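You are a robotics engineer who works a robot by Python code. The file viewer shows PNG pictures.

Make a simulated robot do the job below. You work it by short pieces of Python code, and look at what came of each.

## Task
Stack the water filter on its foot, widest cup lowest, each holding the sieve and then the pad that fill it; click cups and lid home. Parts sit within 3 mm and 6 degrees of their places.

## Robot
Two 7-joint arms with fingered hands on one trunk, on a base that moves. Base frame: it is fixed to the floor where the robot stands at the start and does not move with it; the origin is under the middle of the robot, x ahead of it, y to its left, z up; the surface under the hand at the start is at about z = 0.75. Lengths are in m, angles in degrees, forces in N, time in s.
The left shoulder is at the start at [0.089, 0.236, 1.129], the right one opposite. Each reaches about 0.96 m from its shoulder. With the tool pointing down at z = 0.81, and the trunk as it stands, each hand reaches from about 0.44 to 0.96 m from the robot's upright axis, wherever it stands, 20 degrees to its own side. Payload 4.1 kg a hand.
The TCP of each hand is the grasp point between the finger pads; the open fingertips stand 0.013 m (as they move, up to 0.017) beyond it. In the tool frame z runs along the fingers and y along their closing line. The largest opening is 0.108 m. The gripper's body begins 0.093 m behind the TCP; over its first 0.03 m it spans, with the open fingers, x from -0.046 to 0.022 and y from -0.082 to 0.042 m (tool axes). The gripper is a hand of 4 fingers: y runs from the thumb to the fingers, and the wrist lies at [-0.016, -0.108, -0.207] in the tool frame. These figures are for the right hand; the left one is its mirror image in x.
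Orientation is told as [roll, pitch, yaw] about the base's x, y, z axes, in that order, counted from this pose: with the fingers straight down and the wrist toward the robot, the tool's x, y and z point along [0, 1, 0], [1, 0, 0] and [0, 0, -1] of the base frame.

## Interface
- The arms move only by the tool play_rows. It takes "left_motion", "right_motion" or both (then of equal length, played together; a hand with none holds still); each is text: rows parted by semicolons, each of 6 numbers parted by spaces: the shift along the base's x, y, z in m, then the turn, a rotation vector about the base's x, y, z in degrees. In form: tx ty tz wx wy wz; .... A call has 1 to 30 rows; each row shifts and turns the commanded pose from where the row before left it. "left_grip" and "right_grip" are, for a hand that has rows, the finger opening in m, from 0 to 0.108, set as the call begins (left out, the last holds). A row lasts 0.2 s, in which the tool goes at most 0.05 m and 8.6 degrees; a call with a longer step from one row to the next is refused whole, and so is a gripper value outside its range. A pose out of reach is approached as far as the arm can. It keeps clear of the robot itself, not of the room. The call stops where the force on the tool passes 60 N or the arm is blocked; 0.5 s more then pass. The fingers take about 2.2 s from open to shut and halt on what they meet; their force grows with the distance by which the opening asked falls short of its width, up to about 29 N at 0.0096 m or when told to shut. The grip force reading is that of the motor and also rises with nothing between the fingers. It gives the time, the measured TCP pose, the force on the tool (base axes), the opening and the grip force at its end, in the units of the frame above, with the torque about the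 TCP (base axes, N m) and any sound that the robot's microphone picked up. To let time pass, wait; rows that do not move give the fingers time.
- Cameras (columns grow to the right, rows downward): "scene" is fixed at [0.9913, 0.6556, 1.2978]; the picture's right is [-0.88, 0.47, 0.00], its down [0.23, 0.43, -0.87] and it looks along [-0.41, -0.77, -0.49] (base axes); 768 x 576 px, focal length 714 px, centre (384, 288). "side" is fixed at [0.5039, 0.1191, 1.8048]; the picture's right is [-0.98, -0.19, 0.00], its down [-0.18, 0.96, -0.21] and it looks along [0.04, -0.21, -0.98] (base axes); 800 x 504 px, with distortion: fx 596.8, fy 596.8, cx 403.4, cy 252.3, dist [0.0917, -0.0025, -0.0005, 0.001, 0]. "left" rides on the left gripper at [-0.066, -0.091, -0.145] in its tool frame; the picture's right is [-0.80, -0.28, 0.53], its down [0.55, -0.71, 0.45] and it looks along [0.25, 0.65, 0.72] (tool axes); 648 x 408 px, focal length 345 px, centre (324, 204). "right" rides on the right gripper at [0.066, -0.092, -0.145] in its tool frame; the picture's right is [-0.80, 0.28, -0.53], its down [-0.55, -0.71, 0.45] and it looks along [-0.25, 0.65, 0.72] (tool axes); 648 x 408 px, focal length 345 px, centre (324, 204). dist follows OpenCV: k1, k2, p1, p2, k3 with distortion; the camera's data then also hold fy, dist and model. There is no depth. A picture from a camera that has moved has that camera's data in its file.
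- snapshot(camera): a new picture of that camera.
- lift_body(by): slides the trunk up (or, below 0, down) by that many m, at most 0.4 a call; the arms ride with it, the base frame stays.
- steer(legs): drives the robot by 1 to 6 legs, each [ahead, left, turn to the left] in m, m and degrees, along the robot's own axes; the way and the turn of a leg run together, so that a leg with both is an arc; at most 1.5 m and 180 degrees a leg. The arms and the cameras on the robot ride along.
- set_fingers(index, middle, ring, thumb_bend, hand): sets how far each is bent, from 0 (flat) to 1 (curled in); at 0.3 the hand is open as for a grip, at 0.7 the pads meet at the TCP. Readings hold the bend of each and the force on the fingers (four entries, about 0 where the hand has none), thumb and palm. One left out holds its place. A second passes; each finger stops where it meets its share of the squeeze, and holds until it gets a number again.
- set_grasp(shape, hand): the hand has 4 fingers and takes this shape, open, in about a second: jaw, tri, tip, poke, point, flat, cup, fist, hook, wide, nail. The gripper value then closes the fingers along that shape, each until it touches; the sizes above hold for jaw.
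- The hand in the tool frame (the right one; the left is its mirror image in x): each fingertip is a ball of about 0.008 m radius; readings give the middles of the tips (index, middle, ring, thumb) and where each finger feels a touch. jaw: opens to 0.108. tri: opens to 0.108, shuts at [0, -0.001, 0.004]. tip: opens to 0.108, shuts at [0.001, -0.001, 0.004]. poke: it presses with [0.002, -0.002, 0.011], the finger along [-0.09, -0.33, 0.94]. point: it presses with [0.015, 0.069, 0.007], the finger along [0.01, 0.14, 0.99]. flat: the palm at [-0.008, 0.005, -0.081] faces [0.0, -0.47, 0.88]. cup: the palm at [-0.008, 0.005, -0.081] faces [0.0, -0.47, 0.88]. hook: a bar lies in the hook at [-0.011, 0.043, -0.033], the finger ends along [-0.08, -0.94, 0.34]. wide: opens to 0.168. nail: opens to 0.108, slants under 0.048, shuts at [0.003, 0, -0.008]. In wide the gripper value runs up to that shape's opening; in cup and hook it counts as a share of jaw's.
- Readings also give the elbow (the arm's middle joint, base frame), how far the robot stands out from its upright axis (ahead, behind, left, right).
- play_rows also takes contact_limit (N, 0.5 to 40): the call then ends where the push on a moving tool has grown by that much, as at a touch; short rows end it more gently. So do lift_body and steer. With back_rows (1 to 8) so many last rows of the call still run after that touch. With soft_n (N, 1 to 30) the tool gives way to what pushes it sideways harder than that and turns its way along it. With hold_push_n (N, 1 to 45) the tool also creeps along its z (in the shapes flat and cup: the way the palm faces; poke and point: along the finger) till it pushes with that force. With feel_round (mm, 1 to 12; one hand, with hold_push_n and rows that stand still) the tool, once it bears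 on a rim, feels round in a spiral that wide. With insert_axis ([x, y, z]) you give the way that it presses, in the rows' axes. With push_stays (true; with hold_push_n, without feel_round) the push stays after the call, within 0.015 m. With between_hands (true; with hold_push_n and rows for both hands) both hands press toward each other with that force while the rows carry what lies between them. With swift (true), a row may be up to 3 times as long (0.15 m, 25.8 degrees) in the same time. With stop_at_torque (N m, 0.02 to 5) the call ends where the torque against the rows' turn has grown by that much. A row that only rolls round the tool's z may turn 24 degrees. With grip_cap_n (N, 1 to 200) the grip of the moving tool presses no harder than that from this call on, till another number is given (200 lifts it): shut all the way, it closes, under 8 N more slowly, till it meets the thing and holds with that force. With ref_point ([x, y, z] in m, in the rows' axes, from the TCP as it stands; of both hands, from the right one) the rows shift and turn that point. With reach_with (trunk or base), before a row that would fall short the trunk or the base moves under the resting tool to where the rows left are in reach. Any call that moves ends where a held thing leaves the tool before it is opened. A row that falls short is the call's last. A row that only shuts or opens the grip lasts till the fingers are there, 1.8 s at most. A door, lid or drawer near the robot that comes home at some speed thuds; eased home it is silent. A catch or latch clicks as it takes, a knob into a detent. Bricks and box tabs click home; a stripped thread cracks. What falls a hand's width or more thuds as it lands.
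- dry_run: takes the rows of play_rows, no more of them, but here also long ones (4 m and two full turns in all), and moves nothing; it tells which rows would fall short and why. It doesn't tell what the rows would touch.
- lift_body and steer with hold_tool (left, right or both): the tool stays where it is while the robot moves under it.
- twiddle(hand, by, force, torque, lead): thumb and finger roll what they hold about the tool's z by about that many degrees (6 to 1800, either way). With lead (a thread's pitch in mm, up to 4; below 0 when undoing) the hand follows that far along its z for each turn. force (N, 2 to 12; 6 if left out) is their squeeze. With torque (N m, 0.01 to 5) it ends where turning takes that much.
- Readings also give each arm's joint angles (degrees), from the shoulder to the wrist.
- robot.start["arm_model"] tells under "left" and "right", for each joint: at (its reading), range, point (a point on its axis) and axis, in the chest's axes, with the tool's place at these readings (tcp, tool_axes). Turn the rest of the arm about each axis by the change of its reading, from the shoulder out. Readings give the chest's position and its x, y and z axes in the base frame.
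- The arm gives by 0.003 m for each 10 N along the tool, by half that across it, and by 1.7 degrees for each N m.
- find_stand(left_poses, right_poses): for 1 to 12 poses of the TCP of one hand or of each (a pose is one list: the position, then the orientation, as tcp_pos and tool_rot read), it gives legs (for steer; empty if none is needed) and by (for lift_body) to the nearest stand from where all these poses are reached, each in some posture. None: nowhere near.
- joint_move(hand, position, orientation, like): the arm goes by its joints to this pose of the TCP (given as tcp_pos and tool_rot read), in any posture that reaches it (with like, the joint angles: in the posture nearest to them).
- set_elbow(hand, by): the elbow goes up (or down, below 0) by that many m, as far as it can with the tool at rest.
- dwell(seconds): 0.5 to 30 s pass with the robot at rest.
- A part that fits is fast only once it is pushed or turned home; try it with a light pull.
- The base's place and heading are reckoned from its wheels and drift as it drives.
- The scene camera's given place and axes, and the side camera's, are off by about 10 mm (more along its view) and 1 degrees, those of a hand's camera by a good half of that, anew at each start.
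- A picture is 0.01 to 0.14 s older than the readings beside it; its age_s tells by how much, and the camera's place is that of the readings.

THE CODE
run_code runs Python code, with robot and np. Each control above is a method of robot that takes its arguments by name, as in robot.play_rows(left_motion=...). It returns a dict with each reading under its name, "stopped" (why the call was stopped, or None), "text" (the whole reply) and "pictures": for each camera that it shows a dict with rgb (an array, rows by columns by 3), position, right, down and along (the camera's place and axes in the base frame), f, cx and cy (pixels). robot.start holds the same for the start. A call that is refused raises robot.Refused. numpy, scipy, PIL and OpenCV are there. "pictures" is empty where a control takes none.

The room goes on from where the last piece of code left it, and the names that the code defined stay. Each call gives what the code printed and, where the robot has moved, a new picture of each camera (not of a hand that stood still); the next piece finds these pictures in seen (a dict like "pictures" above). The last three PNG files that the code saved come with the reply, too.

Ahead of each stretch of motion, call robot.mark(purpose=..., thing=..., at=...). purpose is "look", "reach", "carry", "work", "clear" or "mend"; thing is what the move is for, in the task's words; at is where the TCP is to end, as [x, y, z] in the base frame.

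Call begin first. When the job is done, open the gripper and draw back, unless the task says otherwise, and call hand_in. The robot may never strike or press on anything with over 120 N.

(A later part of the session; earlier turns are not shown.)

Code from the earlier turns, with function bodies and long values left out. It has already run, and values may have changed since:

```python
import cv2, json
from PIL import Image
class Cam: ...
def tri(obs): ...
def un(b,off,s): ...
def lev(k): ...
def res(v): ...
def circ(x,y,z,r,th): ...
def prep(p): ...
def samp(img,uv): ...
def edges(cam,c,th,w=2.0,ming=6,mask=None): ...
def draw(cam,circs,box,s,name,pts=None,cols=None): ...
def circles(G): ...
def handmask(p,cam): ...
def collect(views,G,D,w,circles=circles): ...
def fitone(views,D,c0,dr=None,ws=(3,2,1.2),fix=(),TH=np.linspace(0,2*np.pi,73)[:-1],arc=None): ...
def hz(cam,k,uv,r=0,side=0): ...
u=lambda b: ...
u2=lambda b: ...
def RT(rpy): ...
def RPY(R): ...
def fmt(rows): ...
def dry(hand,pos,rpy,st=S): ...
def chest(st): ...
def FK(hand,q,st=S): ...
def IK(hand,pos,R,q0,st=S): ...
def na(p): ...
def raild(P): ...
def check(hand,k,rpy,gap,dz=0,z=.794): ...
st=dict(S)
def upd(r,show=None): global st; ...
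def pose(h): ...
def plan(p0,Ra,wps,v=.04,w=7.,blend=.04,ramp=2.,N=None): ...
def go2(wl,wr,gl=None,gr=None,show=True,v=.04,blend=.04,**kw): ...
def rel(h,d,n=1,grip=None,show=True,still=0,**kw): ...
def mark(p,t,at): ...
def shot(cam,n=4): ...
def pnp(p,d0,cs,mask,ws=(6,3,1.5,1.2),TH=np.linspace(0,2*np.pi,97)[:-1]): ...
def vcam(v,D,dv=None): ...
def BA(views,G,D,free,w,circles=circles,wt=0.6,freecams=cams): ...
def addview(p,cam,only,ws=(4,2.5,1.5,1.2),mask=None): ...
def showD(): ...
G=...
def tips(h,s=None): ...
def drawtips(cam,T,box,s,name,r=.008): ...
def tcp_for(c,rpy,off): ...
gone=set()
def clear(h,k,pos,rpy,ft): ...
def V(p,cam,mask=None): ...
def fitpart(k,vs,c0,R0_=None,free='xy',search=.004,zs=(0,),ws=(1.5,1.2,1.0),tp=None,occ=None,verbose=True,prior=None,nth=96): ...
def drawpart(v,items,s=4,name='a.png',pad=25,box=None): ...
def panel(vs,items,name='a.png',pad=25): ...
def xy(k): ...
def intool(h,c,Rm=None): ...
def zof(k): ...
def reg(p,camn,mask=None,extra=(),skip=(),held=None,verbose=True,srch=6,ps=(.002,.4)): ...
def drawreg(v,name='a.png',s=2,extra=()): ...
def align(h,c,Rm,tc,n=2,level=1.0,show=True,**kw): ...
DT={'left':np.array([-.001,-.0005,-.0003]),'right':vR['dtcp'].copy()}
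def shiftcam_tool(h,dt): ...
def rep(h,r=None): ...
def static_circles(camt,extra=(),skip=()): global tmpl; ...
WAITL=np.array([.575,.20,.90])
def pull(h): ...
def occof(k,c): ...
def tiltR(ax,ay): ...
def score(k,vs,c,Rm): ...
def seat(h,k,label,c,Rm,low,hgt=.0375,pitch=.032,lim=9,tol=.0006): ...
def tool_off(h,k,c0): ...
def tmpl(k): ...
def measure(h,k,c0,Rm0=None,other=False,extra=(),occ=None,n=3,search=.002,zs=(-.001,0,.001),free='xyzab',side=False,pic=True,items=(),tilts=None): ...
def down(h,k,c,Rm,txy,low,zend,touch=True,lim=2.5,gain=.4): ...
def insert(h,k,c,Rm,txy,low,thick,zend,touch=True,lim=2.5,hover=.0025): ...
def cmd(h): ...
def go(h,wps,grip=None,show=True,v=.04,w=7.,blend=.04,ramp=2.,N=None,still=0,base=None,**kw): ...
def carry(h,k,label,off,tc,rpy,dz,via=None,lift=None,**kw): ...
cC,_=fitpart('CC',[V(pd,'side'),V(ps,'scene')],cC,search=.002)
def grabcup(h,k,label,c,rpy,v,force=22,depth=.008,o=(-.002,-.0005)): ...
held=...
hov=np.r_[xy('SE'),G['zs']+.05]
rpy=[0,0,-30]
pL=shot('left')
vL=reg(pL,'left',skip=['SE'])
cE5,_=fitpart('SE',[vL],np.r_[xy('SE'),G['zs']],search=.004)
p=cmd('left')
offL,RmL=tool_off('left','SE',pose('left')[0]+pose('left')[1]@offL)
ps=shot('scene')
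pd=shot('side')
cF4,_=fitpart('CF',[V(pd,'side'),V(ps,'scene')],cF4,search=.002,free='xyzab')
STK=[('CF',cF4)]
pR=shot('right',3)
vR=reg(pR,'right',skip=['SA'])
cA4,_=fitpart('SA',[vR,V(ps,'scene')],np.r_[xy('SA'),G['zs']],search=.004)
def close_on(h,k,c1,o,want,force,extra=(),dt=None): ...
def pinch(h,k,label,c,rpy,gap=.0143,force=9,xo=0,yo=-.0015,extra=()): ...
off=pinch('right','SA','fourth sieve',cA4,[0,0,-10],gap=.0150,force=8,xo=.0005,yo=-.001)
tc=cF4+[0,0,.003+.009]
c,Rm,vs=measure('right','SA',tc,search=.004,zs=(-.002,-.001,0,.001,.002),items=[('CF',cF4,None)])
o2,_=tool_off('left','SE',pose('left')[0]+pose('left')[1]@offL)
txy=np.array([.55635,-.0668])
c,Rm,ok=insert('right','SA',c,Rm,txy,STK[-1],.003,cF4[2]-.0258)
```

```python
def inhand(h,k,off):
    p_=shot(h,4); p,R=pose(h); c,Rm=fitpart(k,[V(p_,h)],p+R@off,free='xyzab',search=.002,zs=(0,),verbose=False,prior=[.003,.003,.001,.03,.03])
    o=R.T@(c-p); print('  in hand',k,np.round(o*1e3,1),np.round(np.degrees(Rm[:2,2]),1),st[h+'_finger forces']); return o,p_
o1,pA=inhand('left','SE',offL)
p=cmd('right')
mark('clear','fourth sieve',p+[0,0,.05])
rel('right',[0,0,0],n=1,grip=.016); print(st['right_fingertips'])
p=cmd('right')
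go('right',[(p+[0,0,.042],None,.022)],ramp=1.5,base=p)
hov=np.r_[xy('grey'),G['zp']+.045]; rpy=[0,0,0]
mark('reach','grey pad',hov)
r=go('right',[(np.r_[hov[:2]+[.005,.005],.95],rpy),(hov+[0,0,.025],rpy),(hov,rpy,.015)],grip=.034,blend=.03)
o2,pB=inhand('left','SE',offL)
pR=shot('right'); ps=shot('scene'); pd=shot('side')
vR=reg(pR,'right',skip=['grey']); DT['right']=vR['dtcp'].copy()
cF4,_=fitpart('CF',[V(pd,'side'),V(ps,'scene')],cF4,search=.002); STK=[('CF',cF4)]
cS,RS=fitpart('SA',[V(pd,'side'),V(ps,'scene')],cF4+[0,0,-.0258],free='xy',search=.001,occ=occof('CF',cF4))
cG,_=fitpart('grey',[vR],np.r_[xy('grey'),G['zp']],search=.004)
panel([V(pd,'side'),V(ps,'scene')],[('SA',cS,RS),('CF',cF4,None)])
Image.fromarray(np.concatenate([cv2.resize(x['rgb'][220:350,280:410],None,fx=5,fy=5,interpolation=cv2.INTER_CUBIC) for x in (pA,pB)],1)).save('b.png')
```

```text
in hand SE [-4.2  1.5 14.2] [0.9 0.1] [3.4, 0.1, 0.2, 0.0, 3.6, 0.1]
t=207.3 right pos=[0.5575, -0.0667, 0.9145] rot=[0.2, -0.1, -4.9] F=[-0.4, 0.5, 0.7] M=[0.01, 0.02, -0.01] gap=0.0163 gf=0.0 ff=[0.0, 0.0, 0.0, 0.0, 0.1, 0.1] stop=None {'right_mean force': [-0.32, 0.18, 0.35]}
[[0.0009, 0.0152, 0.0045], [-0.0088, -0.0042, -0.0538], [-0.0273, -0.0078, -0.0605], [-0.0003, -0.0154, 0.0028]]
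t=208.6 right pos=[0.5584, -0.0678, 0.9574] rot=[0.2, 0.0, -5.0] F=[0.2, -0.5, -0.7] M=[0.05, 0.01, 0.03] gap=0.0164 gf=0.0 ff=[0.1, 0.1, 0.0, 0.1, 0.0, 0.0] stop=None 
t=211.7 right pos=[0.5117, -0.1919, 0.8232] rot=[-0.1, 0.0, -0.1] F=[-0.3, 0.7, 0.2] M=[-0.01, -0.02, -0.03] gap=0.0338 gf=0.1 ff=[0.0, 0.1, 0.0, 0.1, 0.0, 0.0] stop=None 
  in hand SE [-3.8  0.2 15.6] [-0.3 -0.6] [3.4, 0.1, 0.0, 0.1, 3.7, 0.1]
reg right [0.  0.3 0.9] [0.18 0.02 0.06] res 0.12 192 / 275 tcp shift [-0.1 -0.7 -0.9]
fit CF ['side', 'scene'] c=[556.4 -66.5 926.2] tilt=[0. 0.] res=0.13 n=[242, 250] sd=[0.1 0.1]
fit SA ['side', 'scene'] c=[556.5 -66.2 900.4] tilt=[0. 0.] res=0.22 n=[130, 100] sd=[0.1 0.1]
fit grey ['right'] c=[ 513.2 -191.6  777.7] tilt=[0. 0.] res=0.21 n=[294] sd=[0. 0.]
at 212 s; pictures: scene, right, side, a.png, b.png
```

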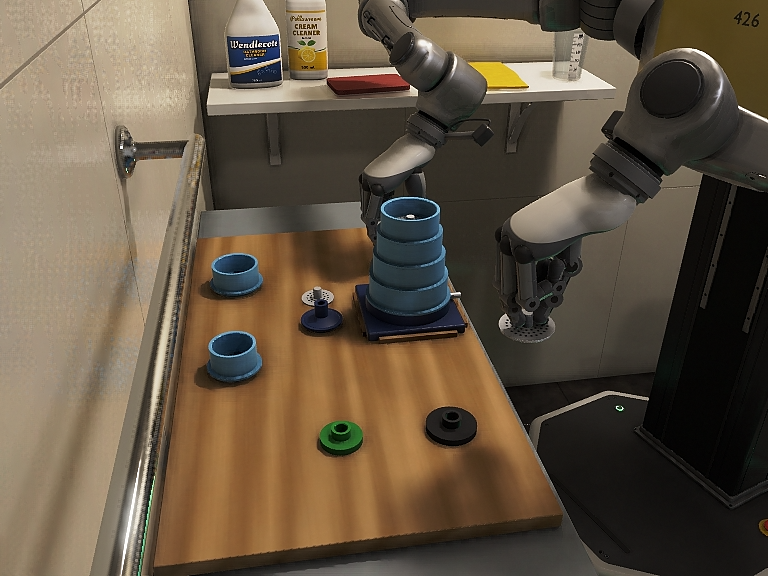

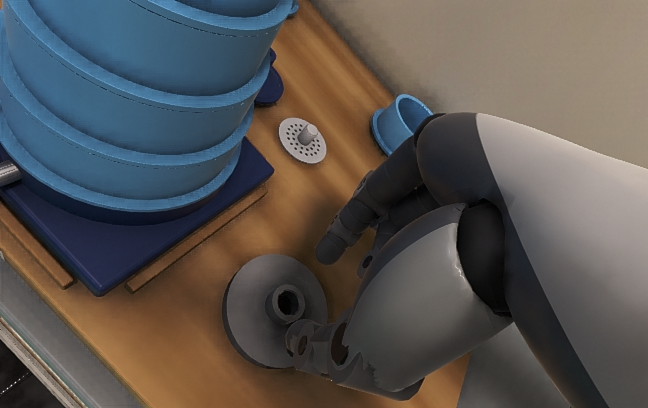

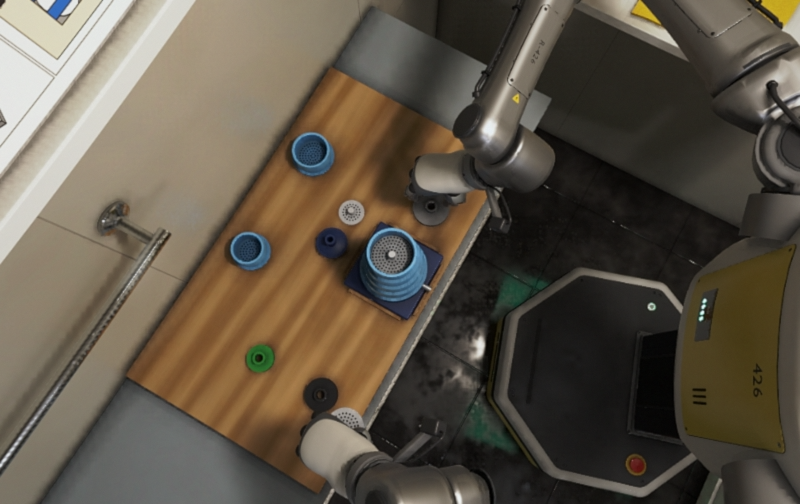

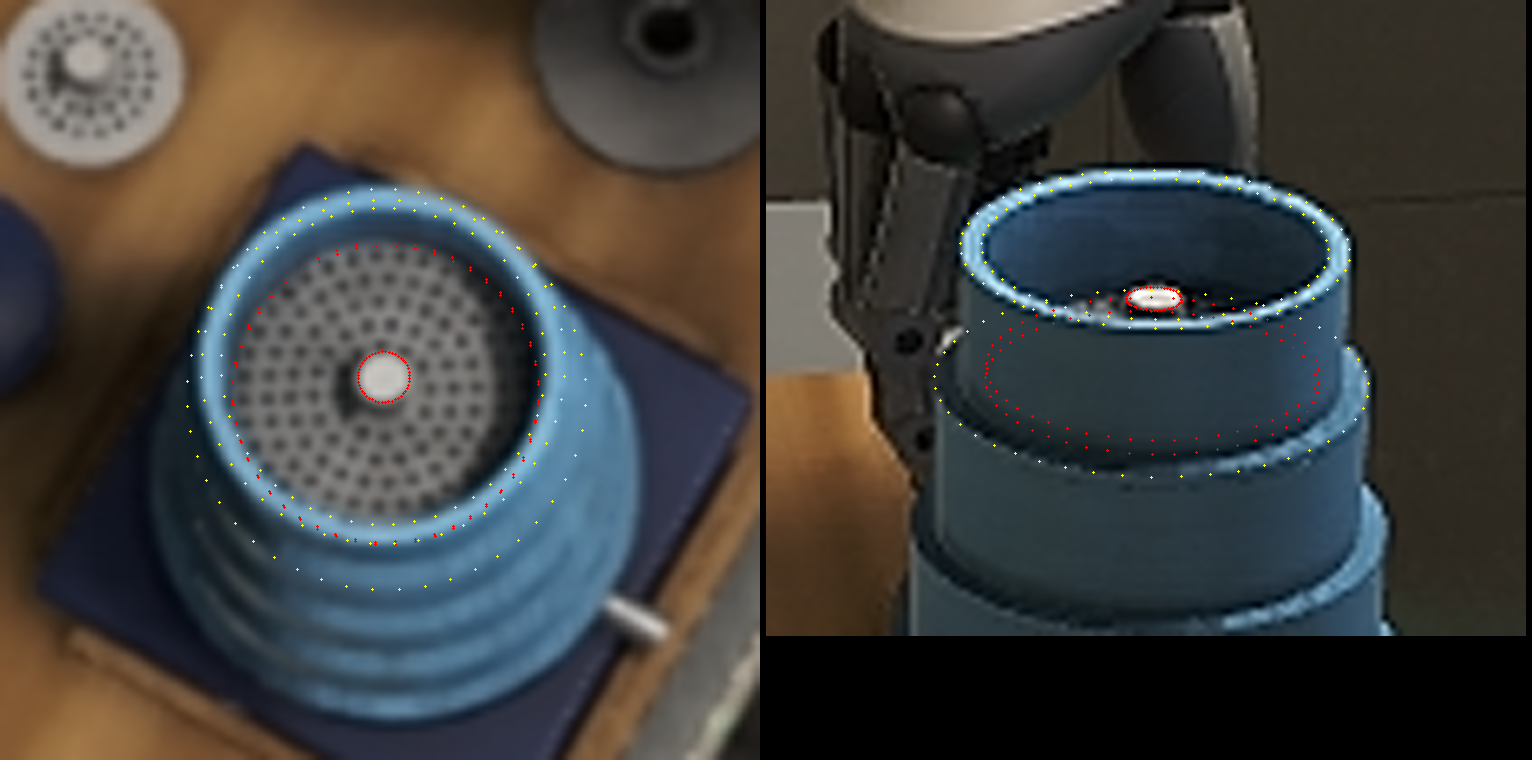

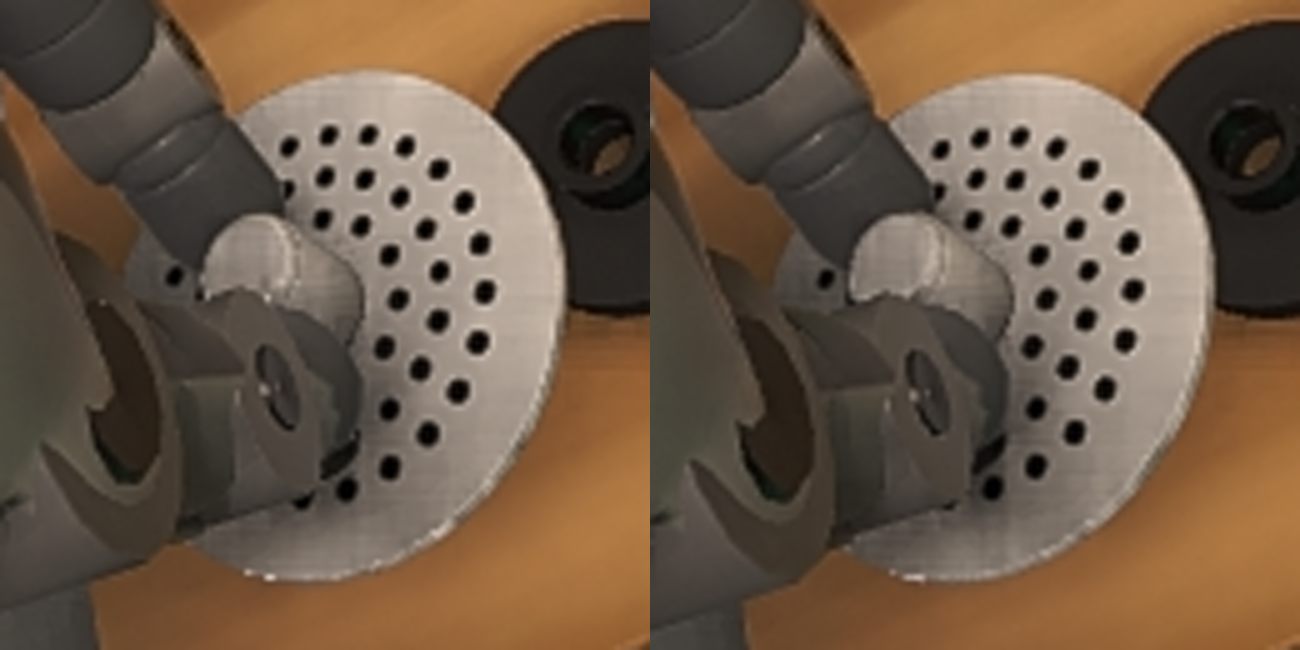

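```python
off=pinch('right','grey','grey pad',cG,[0,0,0],gap=.0143,force=9,xo=.0005,yo=-.0015)
txy=(cF4[:2]+cS[:2])/2+[0,-.0002]
tc=np.r_[txy,cF4[2]+.008+.009]
carry('right','grey','grey pad',off,tc,[0,0,-5],.035)
print(st['right_fingertips'],st['right_touch']); print('L',st['left_finger forces'])
c,Rm,vs=measure('right','grey',tc,search=.004,zs=(-.002,-.001,0,.001,.002),items=[('CF',cF4,None)])
print('err',np.round((c-np.r_[txy,cF4[2]])*1e3,1),'actual-cmd',np.round((pose('right')[0]+vs[1]['dtcp']-cmd('right'))*1e3,1))
```

```text
actual-cmd [-1.6 -0.6 -0. ]
t=213.2 right pos=[0.5155, -0.1918, 0.791] rot=[0.4, 0.0, 0.5] F=[0.3, 0.1, -0.5] M=[0.01, 0.04, -0.03] gap=0.0338 gf=0.0 ff=[0.1, 0.1, 0.0, 0.1, 0.0, 0.0] stop=None 
reg right [-0.6  0.   0.4] [-0.04  0.02  0.13] res 0.13 199 / 281 tcp shift [ 0.2  0.4 -0.5]
fit grey ['right'] c=[ 513.2 -191.8  777.7] tilt=[0. 0.] res=0.22 n=[262] sd=[0. 0.]
  before closing, in tool [-0.4 -2.5 12.8] actual-cmd [ 0.5  0.4 -1.5]
t=216.3 right pos=[0.5156, -0.1918, 0.7912] rot=[0.4, 0.0, 0.5] F=[1.3, -0.1, -0.2] M=[0.02, 0.01, 0.0] gap=0.0139 gf=9.3 ff=[8.7, 0.0, 0.1, 0.1, 8.7, 0.0] stop=None {'right_mean force': [0.22, -0.01, 0.21]}
   [[0.0009, 0.0133, 0.0051], [-0.0091, -0.0035, -0.0629], [-0.0267, -0.0044, -0.0711], [0.0001, -0.0174, 0.0025]] [[0.001, 0.0077, 0.0051], None, None, [-0.0004, -0.0112, 0.0043]]
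reg right [-0.4  0.1  0.3] [-0.06  0.08  0.1 ] res 0.12 187 / 281 tcp shift [ 0.1  0.4 -0.5]
fit grey ['right'] c=[ 512.9 -191.4  777.7] tilt=[0. 0.] res=0.24 n=[192] sd=[0. 0.]
  held, in tool [-0.1 -2.8 13.1]
t=219.5 right pos=[0.5585, -0.0672, 0.957] rot=[-0.2, 0.1, -5.0] F=[0.0, 1.0, -0.3] M=[-0.04, -0.01, 0.0] gap=0.0137 gf=9.0 ff=[8.2, 0.0, 0.0, 0.0, 7.9, 0.0] stop=None 
[[0.0009, 0.0133, 0.0051], [-0.0091, -0.0035, -0.0629], [-0.0267, -0.0044, -0.0711], [0.0001, -0.0174, 0.0025]] [[0.0014, 0.0088, 0.0053], None, None, [-0.0004, -0.0112, 0.0049]]
L [2.8, 0.0, 0.0, 0.0, 3.2, 0.0]
reg right [0.2 0.3 0.7] [ 0.05  0.01 -0.07] res 0.14 347 / 370 tcp shift [ 0.1 -0.5 -0.6]
fit grey ['scene', 'right'] c=[556.7 -66.2 942.5] tilt=[-1.8  0.4] res=0.23 n=[275, 187] sd=[0.1 0.1 0.1 3.6 3.8]
err [ 0.3  0.3 16.3] actual-cmd [-0.3 -0.3 -0.1]
at 220 s; pictures: scene, right, side, a.png
```

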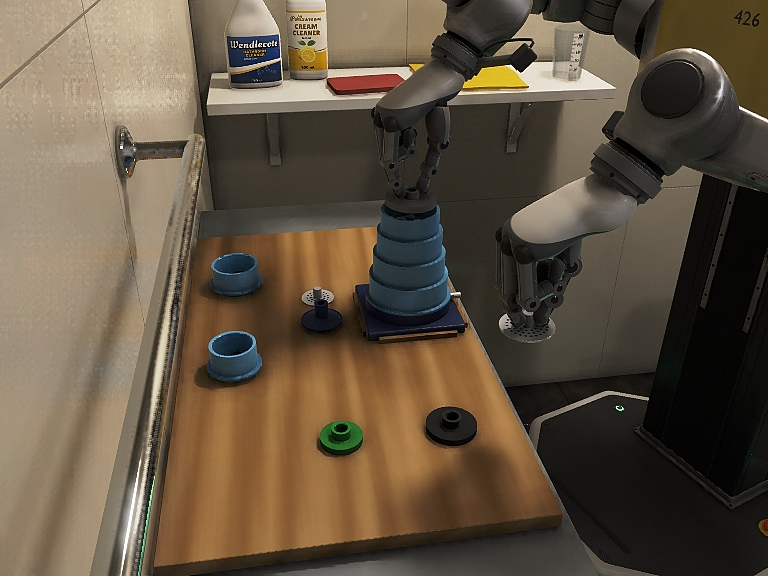

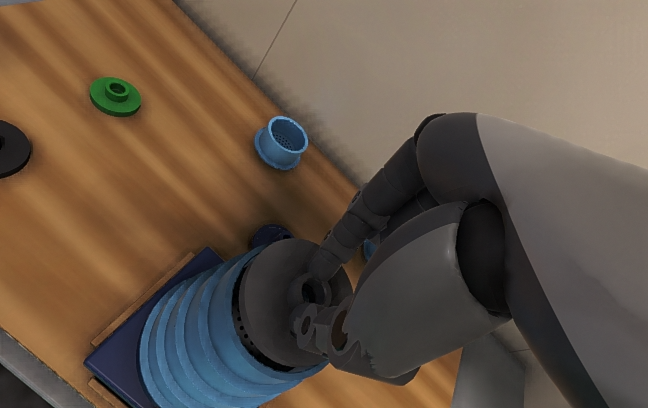

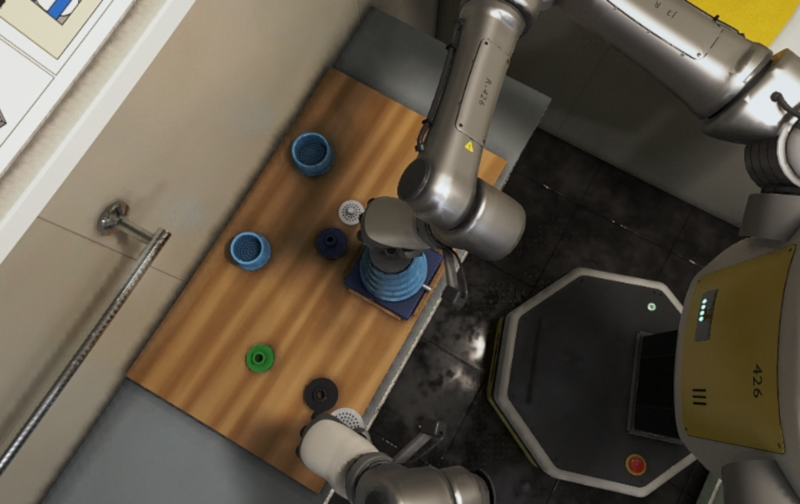

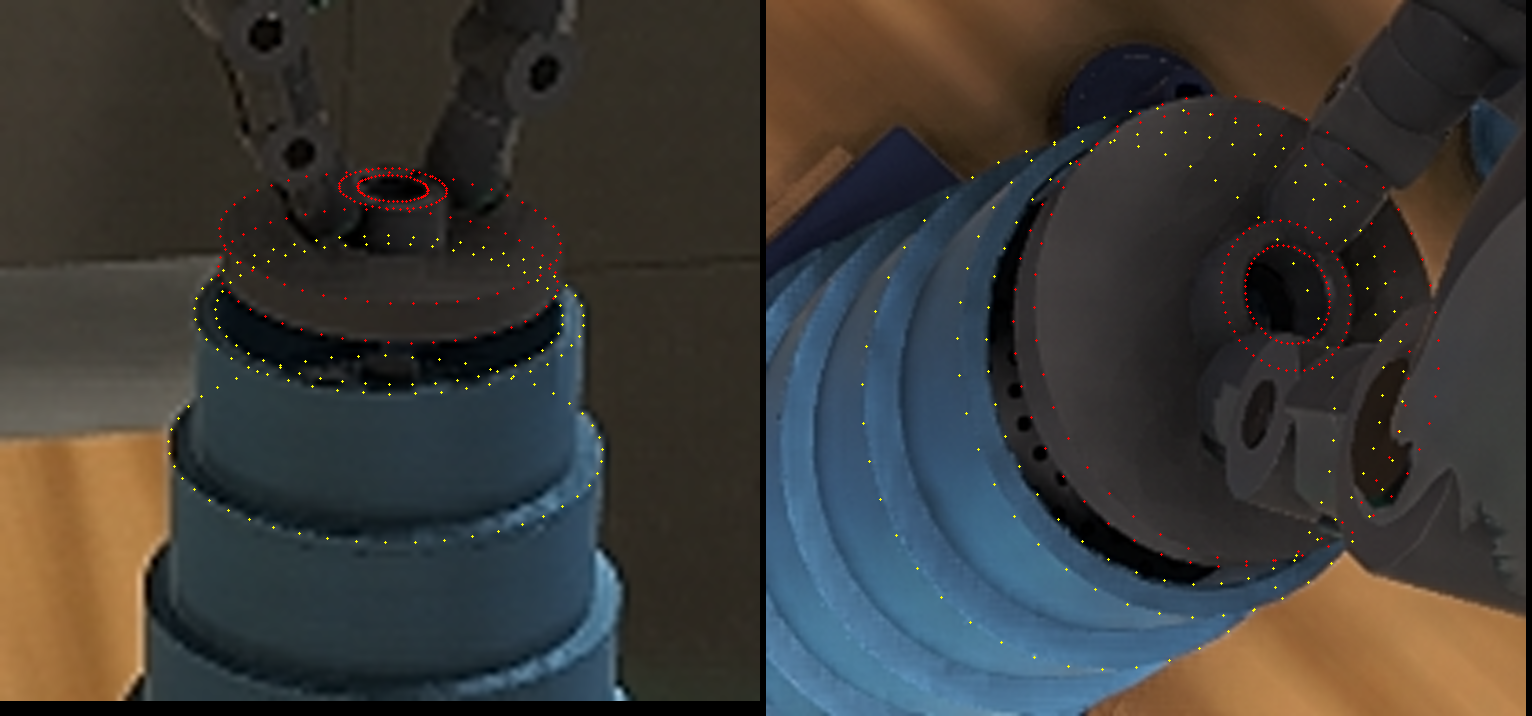

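```python
import inspect
print(c,txy,STK,cF4)
print(pose('right'),pose('left'))
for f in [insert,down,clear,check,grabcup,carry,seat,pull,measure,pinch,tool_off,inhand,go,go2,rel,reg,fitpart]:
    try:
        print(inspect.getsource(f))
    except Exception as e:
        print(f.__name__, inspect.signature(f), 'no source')
```

```text
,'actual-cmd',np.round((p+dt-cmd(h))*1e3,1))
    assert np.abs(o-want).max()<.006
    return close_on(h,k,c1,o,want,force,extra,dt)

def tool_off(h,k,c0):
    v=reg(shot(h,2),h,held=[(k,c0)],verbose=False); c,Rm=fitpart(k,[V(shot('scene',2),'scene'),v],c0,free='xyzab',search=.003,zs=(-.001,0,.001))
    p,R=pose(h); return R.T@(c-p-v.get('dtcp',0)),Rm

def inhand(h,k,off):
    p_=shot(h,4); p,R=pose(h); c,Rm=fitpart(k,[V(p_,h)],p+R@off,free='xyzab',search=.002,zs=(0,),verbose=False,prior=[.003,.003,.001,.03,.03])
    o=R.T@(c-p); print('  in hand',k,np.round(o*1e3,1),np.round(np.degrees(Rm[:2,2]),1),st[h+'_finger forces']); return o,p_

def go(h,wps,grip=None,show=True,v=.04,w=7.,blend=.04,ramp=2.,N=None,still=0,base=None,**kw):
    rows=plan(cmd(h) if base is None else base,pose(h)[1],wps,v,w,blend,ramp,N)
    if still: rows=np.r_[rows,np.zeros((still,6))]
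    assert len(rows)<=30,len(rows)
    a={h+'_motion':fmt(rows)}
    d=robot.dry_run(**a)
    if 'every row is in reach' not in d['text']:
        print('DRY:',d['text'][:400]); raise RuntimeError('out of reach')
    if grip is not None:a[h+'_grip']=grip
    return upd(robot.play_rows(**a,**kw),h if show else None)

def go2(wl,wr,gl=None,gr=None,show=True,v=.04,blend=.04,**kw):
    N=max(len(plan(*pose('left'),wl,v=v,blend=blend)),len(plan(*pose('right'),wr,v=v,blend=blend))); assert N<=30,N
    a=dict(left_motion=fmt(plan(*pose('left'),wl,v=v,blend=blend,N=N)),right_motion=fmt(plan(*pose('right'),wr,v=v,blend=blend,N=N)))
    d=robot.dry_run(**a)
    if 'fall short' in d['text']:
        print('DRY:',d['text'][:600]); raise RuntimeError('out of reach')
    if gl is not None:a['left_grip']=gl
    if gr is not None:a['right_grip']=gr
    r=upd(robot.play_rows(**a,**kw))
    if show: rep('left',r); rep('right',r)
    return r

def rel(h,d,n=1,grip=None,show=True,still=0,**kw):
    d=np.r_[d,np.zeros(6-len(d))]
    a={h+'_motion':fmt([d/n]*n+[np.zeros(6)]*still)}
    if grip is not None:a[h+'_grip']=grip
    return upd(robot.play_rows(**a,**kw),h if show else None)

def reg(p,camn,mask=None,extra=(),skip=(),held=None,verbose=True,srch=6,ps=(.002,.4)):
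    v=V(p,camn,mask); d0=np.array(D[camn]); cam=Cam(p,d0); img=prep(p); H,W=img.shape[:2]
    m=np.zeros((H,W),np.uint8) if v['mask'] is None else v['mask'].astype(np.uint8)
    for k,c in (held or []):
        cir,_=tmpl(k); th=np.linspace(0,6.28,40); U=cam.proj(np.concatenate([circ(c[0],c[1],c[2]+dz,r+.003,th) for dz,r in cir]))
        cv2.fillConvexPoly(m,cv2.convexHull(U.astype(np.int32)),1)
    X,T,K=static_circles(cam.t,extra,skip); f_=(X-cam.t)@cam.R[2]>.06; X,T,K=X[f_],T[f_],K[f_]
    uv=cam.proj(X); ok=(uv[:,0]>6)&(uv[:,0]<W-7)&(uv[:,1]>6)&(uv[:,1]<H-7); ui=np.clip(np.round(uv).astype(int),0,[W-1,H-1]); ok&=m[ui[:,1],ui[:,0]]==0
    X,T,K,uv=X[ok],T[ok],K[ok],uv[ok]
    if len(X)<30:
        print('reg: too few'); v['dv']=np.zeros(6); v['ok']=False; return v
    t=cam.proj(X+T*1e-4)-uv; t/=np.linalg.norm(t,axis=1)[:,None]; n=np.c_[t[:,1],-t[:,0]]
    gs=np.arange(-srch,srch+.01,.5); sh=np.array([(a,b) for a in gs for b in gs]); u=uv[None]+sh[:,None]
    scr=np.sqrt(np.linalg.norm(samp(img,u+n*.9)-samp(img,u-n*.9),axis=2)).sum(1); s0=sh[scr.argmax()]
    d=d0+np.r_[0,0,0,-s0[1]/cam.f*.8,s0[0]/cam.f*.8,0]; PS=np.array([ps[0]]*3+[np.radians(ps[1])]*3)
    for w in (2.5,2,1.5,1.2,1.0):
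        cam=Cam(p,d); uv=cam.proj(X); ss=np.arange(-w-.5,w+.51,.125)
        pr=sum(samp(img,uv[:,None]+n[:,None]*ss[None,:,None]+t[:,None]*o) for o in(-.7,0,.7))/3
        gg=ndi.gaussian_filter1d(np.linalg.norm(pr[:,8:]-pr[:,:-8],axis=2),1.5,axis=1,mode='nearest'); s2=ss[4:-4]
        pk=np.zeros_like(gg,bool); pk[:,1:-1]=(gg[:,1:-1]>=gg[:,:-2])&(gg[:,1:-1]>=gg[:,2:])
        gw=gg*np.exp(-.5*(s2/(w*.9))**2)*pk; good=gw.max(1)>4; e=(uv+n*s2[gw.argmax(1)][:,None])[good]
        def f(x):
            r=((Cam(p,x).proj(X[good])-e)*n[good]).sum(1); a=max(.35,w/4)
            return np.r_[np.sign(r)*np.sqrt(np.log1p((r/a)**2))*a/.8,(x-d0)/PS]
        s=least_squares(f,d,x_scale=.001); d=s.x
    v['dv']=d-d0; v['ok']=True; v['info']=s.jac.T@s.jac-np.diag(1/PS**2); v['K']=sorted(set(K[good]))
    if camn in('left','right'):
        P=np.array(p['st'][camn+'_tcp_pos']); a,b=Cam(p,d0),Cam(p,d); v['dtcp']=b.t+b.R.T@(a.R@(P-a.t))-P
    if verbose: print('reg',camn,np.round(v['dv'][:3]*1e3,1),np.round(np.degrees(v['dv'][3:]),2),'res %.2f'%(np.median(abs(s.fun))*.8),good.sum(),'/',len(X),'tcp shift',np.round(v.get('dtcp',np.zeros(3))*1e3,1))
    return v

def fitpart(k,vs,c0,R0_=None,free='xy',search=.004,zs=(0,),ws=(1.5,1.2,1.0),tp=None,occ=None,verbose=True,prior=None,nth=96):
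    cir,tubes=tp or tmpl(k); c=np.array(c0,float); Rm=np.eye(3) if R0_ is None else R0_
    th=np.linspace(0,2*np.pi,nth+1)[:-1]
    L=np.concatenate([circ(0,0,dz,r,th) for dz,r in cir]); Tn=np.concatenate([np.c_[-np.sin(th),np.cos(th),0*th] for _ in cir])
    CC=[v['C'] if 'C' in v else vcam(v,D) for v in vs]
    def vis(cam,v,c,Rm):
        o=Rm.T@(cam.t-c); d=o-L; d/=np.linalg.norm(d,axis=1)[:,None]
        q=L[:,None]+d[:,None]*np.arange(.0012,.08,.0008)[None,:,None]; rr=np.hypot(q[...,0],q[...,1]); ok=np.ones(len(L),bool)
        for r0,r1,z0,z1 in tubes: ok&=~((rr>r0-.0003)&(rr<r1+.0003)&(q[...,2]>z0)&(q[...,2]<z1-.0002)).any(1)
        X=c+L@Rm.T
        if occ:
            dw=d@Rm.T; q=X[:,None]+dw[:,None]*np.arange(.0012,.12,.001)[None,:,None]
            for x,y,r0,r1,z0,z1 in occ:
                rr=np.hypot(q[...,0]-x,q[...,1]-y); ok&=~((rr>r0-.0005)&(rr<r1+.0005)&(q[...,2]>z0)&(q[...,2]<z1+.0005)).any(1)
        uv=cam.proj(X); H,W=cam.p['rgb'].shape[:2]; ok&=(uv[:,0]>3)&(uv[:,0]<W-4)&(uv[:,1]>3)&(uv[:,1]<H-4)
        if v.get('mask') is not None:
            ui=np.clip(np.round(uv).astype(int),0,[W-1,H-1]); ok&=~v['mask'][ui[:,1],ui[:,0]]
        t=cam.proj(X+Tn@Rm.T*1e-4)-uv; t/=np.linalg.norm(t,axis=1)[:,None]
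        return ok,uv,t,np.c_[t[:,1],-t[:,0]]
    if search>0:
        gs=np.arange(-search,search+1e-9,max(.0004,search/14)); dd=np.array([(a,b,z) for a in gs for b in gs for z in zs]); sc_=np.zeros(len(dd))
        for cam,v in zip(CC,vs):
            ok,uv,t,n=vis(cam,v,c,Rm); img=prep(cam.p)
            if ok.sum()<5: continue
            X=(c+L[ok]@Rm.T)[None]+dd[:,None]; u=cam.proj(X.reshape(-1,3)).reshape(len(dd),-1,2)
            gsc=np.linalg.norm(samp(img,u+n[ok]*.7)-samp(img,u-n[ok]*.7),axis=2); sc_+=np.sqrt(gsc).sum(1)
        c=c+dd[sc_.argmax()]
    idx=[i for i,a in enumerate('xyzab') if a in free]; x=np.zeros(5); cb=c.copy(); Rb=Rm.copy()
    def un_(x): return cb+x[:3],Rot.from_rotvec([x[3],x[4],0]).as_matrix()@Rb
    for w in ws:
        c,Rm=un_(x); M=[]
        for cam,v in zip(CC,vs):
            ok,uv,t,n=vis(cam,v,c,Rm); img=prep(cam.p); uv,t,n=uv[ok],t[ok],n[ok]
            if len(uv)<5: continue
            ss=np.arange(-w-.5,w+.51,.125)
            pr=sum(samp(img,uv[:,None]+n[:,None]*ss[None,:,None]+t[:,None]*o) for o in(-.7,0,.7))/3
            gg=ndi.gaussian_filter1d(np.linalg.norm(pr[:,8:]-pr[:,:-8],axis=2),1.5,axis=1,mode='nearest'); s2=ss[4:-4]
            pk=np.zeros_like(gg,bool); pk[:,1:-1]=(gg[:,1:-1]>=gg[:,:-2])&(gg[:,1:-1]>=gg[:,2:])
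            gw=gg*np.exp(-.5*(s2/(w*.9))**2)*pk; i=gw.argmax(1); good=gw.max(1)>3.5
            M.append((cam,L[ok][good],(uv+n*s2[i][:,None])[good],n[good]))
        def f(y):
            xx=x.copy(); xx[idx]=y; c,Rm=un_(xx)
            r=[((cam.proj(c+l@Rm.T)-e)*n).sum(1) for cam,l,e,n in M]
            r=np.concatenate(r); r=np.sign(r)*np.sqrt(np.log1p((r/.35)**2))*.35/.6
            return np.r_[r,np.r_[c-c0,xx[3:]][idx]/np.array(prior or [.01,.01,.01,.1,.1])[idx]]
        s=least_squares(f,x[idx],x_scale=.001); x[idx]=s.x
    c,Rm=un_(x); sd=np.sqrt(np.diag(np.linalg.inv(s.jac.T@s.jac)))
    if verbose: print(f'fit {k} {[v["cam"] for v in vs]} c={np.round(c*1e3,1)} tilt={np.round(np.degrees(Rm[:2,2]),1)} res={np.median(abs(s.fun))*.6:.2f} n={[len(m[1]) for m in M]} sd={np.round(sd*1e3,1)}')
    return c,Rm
at 220 s; pictures: none, as the robot has not moved
```

```python
print(c,txy,STK,cF4)
print(pose('right')[0],pose('left')[0])
```

```text
[ 0.55670945 -0.06619883  0.94246668] [ 0.55641898 -0.0665266 ] [('CF', array([ 0.55638316, -0.06645712,  0.9262113 ]))] [ 0.55638316 -0.06645712  0.9262113 ]
[ 0.5585 -0.0672  0.957 ] [0.5748 0.202  0.9204]
at 220 s; pictures: none, as the robot has not moved
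```

```python
mark('carry','grey pad',pose('right')[0]-[0,0,c[2]-(cF4[2]-.0178)])
c,Rm,ok=insert('right','grey',c,Rm,txy,STK[-1],.008,cF4[2]-.0178,lim=3)
print(ok, st['right_finger forces'])
o,p_=inhand('left','SE',offL)
```

```text
t=220.6 right pos=[0.5579, -0.0661, 0.9521] rot=[-0.2, 0.1, -5.0] F=[0.3, -0.3, -0.1] M=[0.02, 0.0, 0.02] gap=0.0137 gf=9.0 ff=[8.2, 0.0, 0.0, 0.1, 8.1, 0.1] stop=None 
reg right [ 0.3 -0.2  0.4] [ 0.05  0.09 -0.06] res 0.13 364 / 377 tcp shift [ 0.3 -0.1 -0.3]
fit grey ['scene', 'right'] c=[556.4 -66.  936.8] tilt=[-1.6  1.2] res=0.18 n=[246, 182] sd=[0.1 0.1 0.1 4.3 3.9]
  err [0.2 0.4] above 2.6
t=223.1 right pos=[0.5578, -0.067, 0.9237] rot=[-0.2, 0.1, -5.0] F=[-0.3, 0.8, 0.9] M=[-0.01, 0.0, -0.01] gap=0.014 gf=9.3 ff=[8.7, 0.0, 0.0, 0.0, 8.8, 0.0] stop=stopped in row 9 (right hand): the force on the tool changed by as much as  
reg right [ 0.6 -0.5 -0.1] [ 0.   -0.1  -0.02] res 0.13 350 / 412 tcp shift [ 0.5 -0.5  0.7]
fit grey ['scene', 'right'] c=[558.3 -68.2 903.9] tilt=[3.3 2.4] res=0.22 n=[71, 122] sd=[ 0.1  0.2  0.2 10.8 11. ]
  err [  1.9  -1.7 -22.3] to go -4.5 [[0.0009, 0.0133, 0.0051], [-0.0091, -0.0035, -0.0629], [-0.0267, -0.0044, -0.0711], [0.0001, -0.0174, 0.0025]] [[0.0011, 0.008, 0.005], None, None, [0.0005, -0.0112, 0.0045]]
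True [8.7, 0.0, 0.0, 0.0, 8.8, 0.0]
  in hand SE [-4.3 -0.2 14.8] [ 2.6 -0.6] [3.0, 0.0, 0.1, 0.1, 3.2, 0.1]
at 223 s; pictures: scene, right, side, a.png
```

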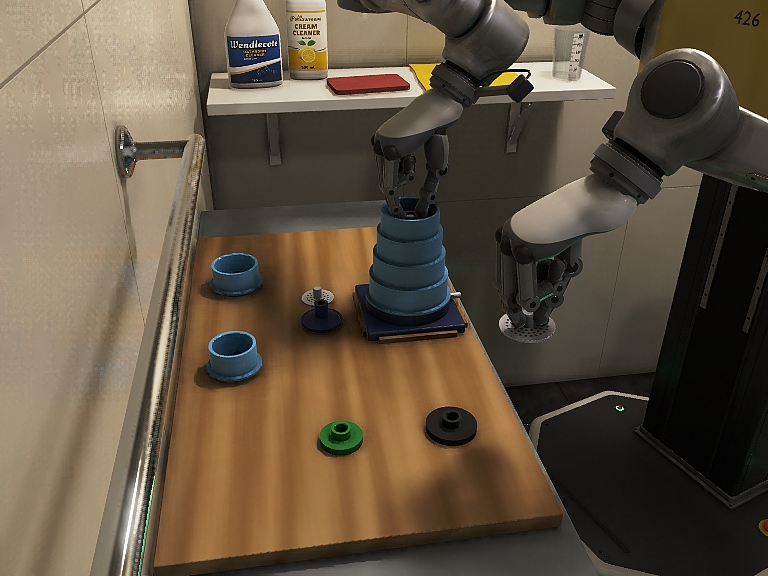

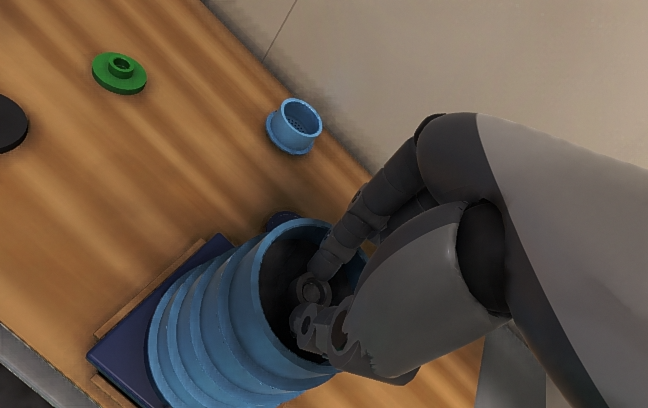

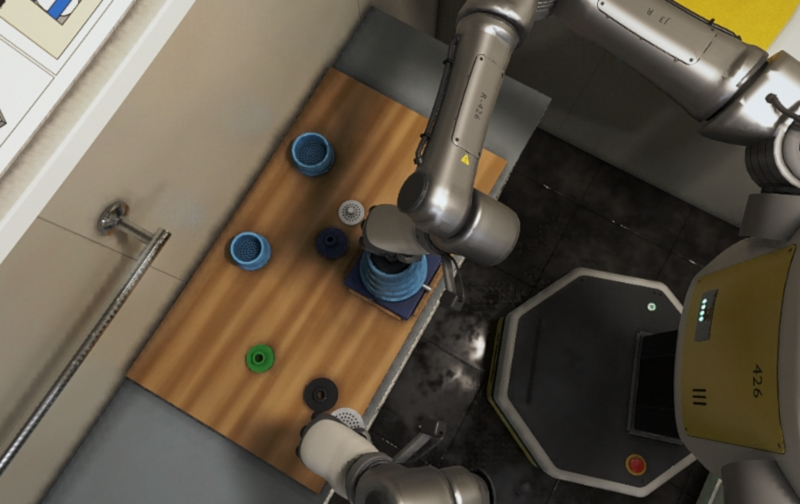

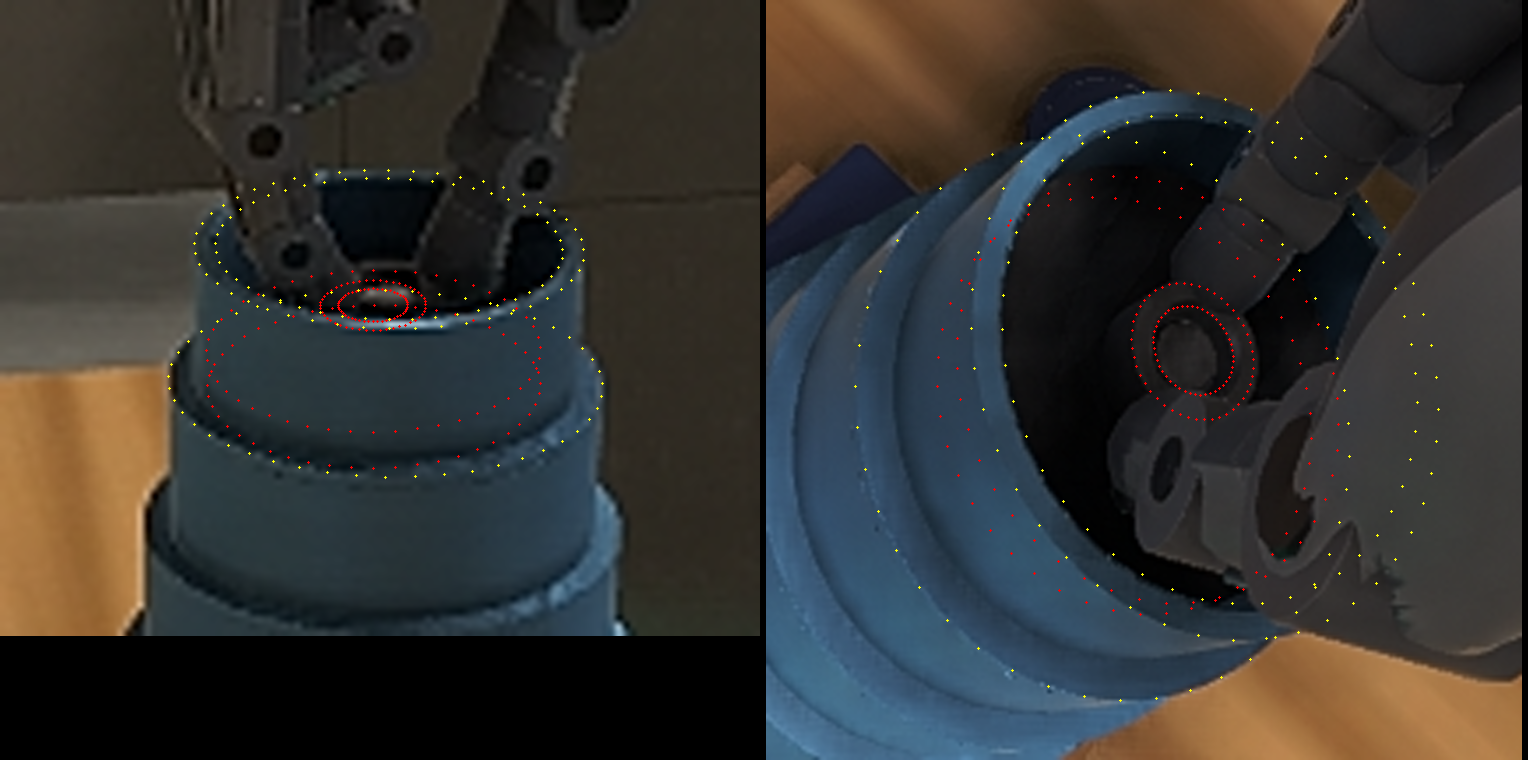

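```python
p,R=pose('right')
mark('clear','grey pad',p+[0,0,.045])
rel('right',-R[:,1]*.0015+[0,0,.0003],n=1,still=1,grip=.025)
print(st['right_fingertips'],st['right_finger forces'])
assert max(st['right_finger forces'])<1
rel('right',[0,0,.045],n=3,contact_limit=None) if False else go('right',[(cmd('right')+[0,0,.045],None,.02)])
ph=shot('right',3); vr=reg(ph,'right',extra=STK); vsn=V(shot('scene',2),'scene')
cF4,RF=fitpart('CF',[vsn,vr],cF4,free='xyz',search=.002)
STK=[('CF',cF4)]
cg,Rg=fitpart('grey',[vsn,vr],cF4-[0,0,.0178],free='xyz',search=.001,occ=occof('CF',cF4))
panel([vsn,vr],[('grey',cg,Rg),('CF',cF4,RF)])
print((cg-cF4)*1e3)
cB,_=fitpart('CB',[vsn,V(shot('side',2),'side')],np.r_[xy('CB'),G['zc']],search=.004)
```

```text
t=224.0 right pos=[0.5572, -0.0666, 0.9228] rot=[-0.2, 0.1, -5.0] F=[-0.3, -0.2, 0.7] M=[0.0, -0.02, -0.01] gap=0.0193 gf=0.0 ff=[0.0, 0.1, 0.2, 0.1, 0.0, 0.1] stop=None 
[[0.0007, 0.0156, 0.0053], [-0.0091, -0.0035, -0.0629], [-0.0267, -0.0044, -0.0711], [0.0, -0.021, 0.0029]] [0.0, 0.1, 0.2, 0.1, 0.0, 0.1]
t=225.5 right pos=[0.5581, -0.0654, 0.9668] rot=[-0.2, 0.1, -5.0] F=[0.3, -0.1, 0.7] M=[-0.01, -0.01, -0.03] gap=0.0247 gf=0.0 ff=[0.0, 0.1, 0.0, 0.1, 0.1, 0.1] stop=None 
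reg right [-0.1 -1.2 -0. ] [ 0.11 -0.14 -0.02] res 0.15 537 / 675 tcp shift [0.6 0.1 0.6]
fit CF ['scene', 'right'] c=[556.4 -66.5 926.2] tilt=[0. 0.] res=0.21 n=[250, 169] sd=[0.  0.1 0.1]
fit grey ['scene', 'right'] c=[555.5 -66.6 909. ] tilt=[0. 0.] res=0.22 n=[196, 193] sd=[0.1 0.1 0.1]
[ -0.87652305  -0.16050664 -17.19542393]
fit CB ['scene', 'side'] c=[ 742.9 -246.4  807.1] tilt=[0. 0.] res=0.13 n=[236, 247] sd=[0.1 0.1]
at 226 s; pictures: scene, right, side, a.png
```

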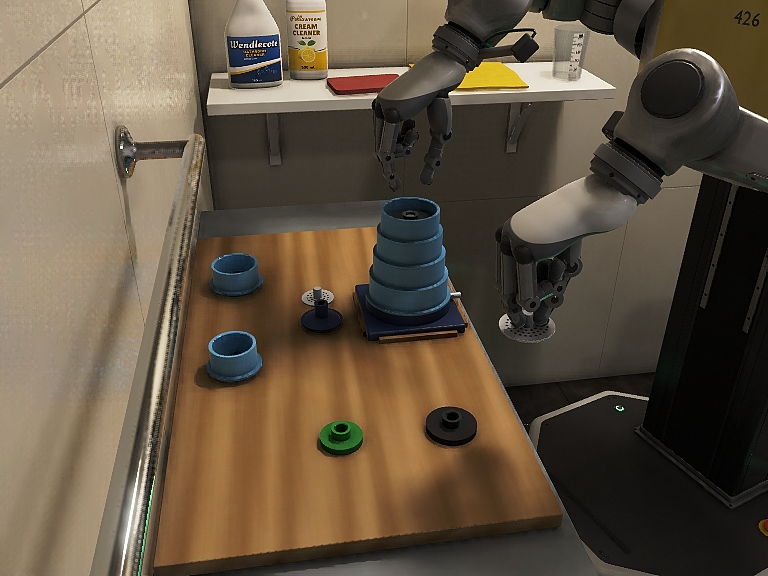

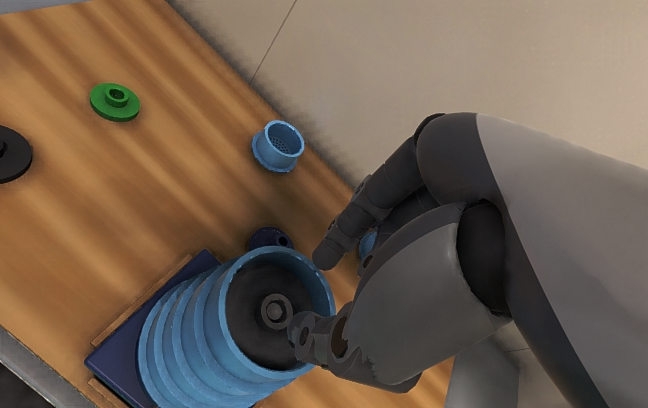

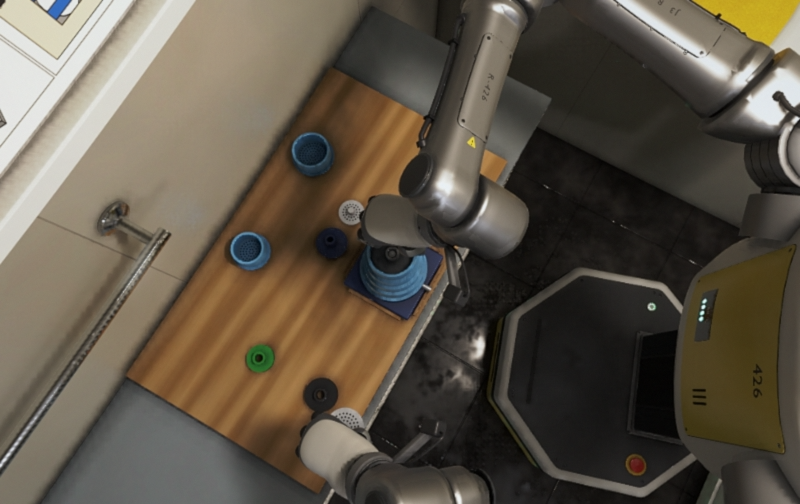

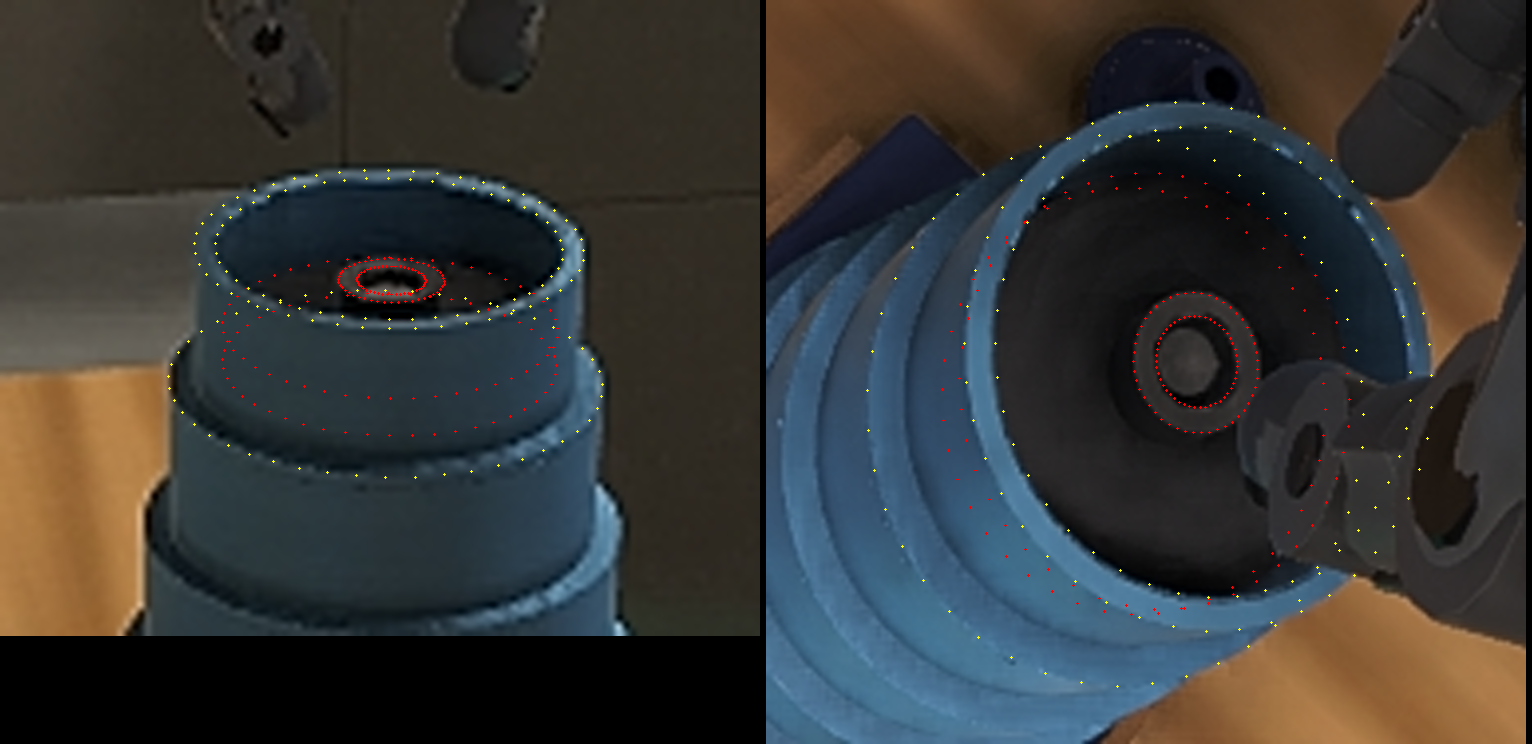

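```python
S=st
for yaw in(-45,-52,-60,-68): check('right','CB',[0,0,yaw],.085,z=.799)
print(gone)
```

```text
right CB [0, 0, -45] ik 0.0 [  73.   46.  -73.   74. -132.   82.  -88.] wall: tips 11 knuckle 2 wrist 79 rail 185 nb 16 tip z [795. 795. 799. 797.]
right CB [0, 0, -52] ik 0.0 [  73.   44.  -73.   71. -131.   86.  -83.] wall: tips 13 knuckle 4 wrist 78 rail 170 nb 10 tip z [795. 795. 799. 797.]
right CB [0, 0, -60] ik 0.0 [  74.   41.  -72.   67. -131.   91.  -78.] wall: tips 16 knuckle 7 wrist 74 rail 153 nb 4 tip z [795. 795. 799. 797.]
right CB [0, 0, -68] ik 0.0 [  75.   39.  -72.   63. -130.   94.  -73.] wall: tips 21 knuckle 11 wrist 70 rail 135 nb -0 tip z [795. 795. 799. 797.]
{'grey', 'SF', 'SA', 'CC', 'white', 'CE', 'SD', 'orange', 'SE', 'CF', 'SB', 'CA', 'tan'}
at 226 s; pictures: none, as the robot has not moved
```

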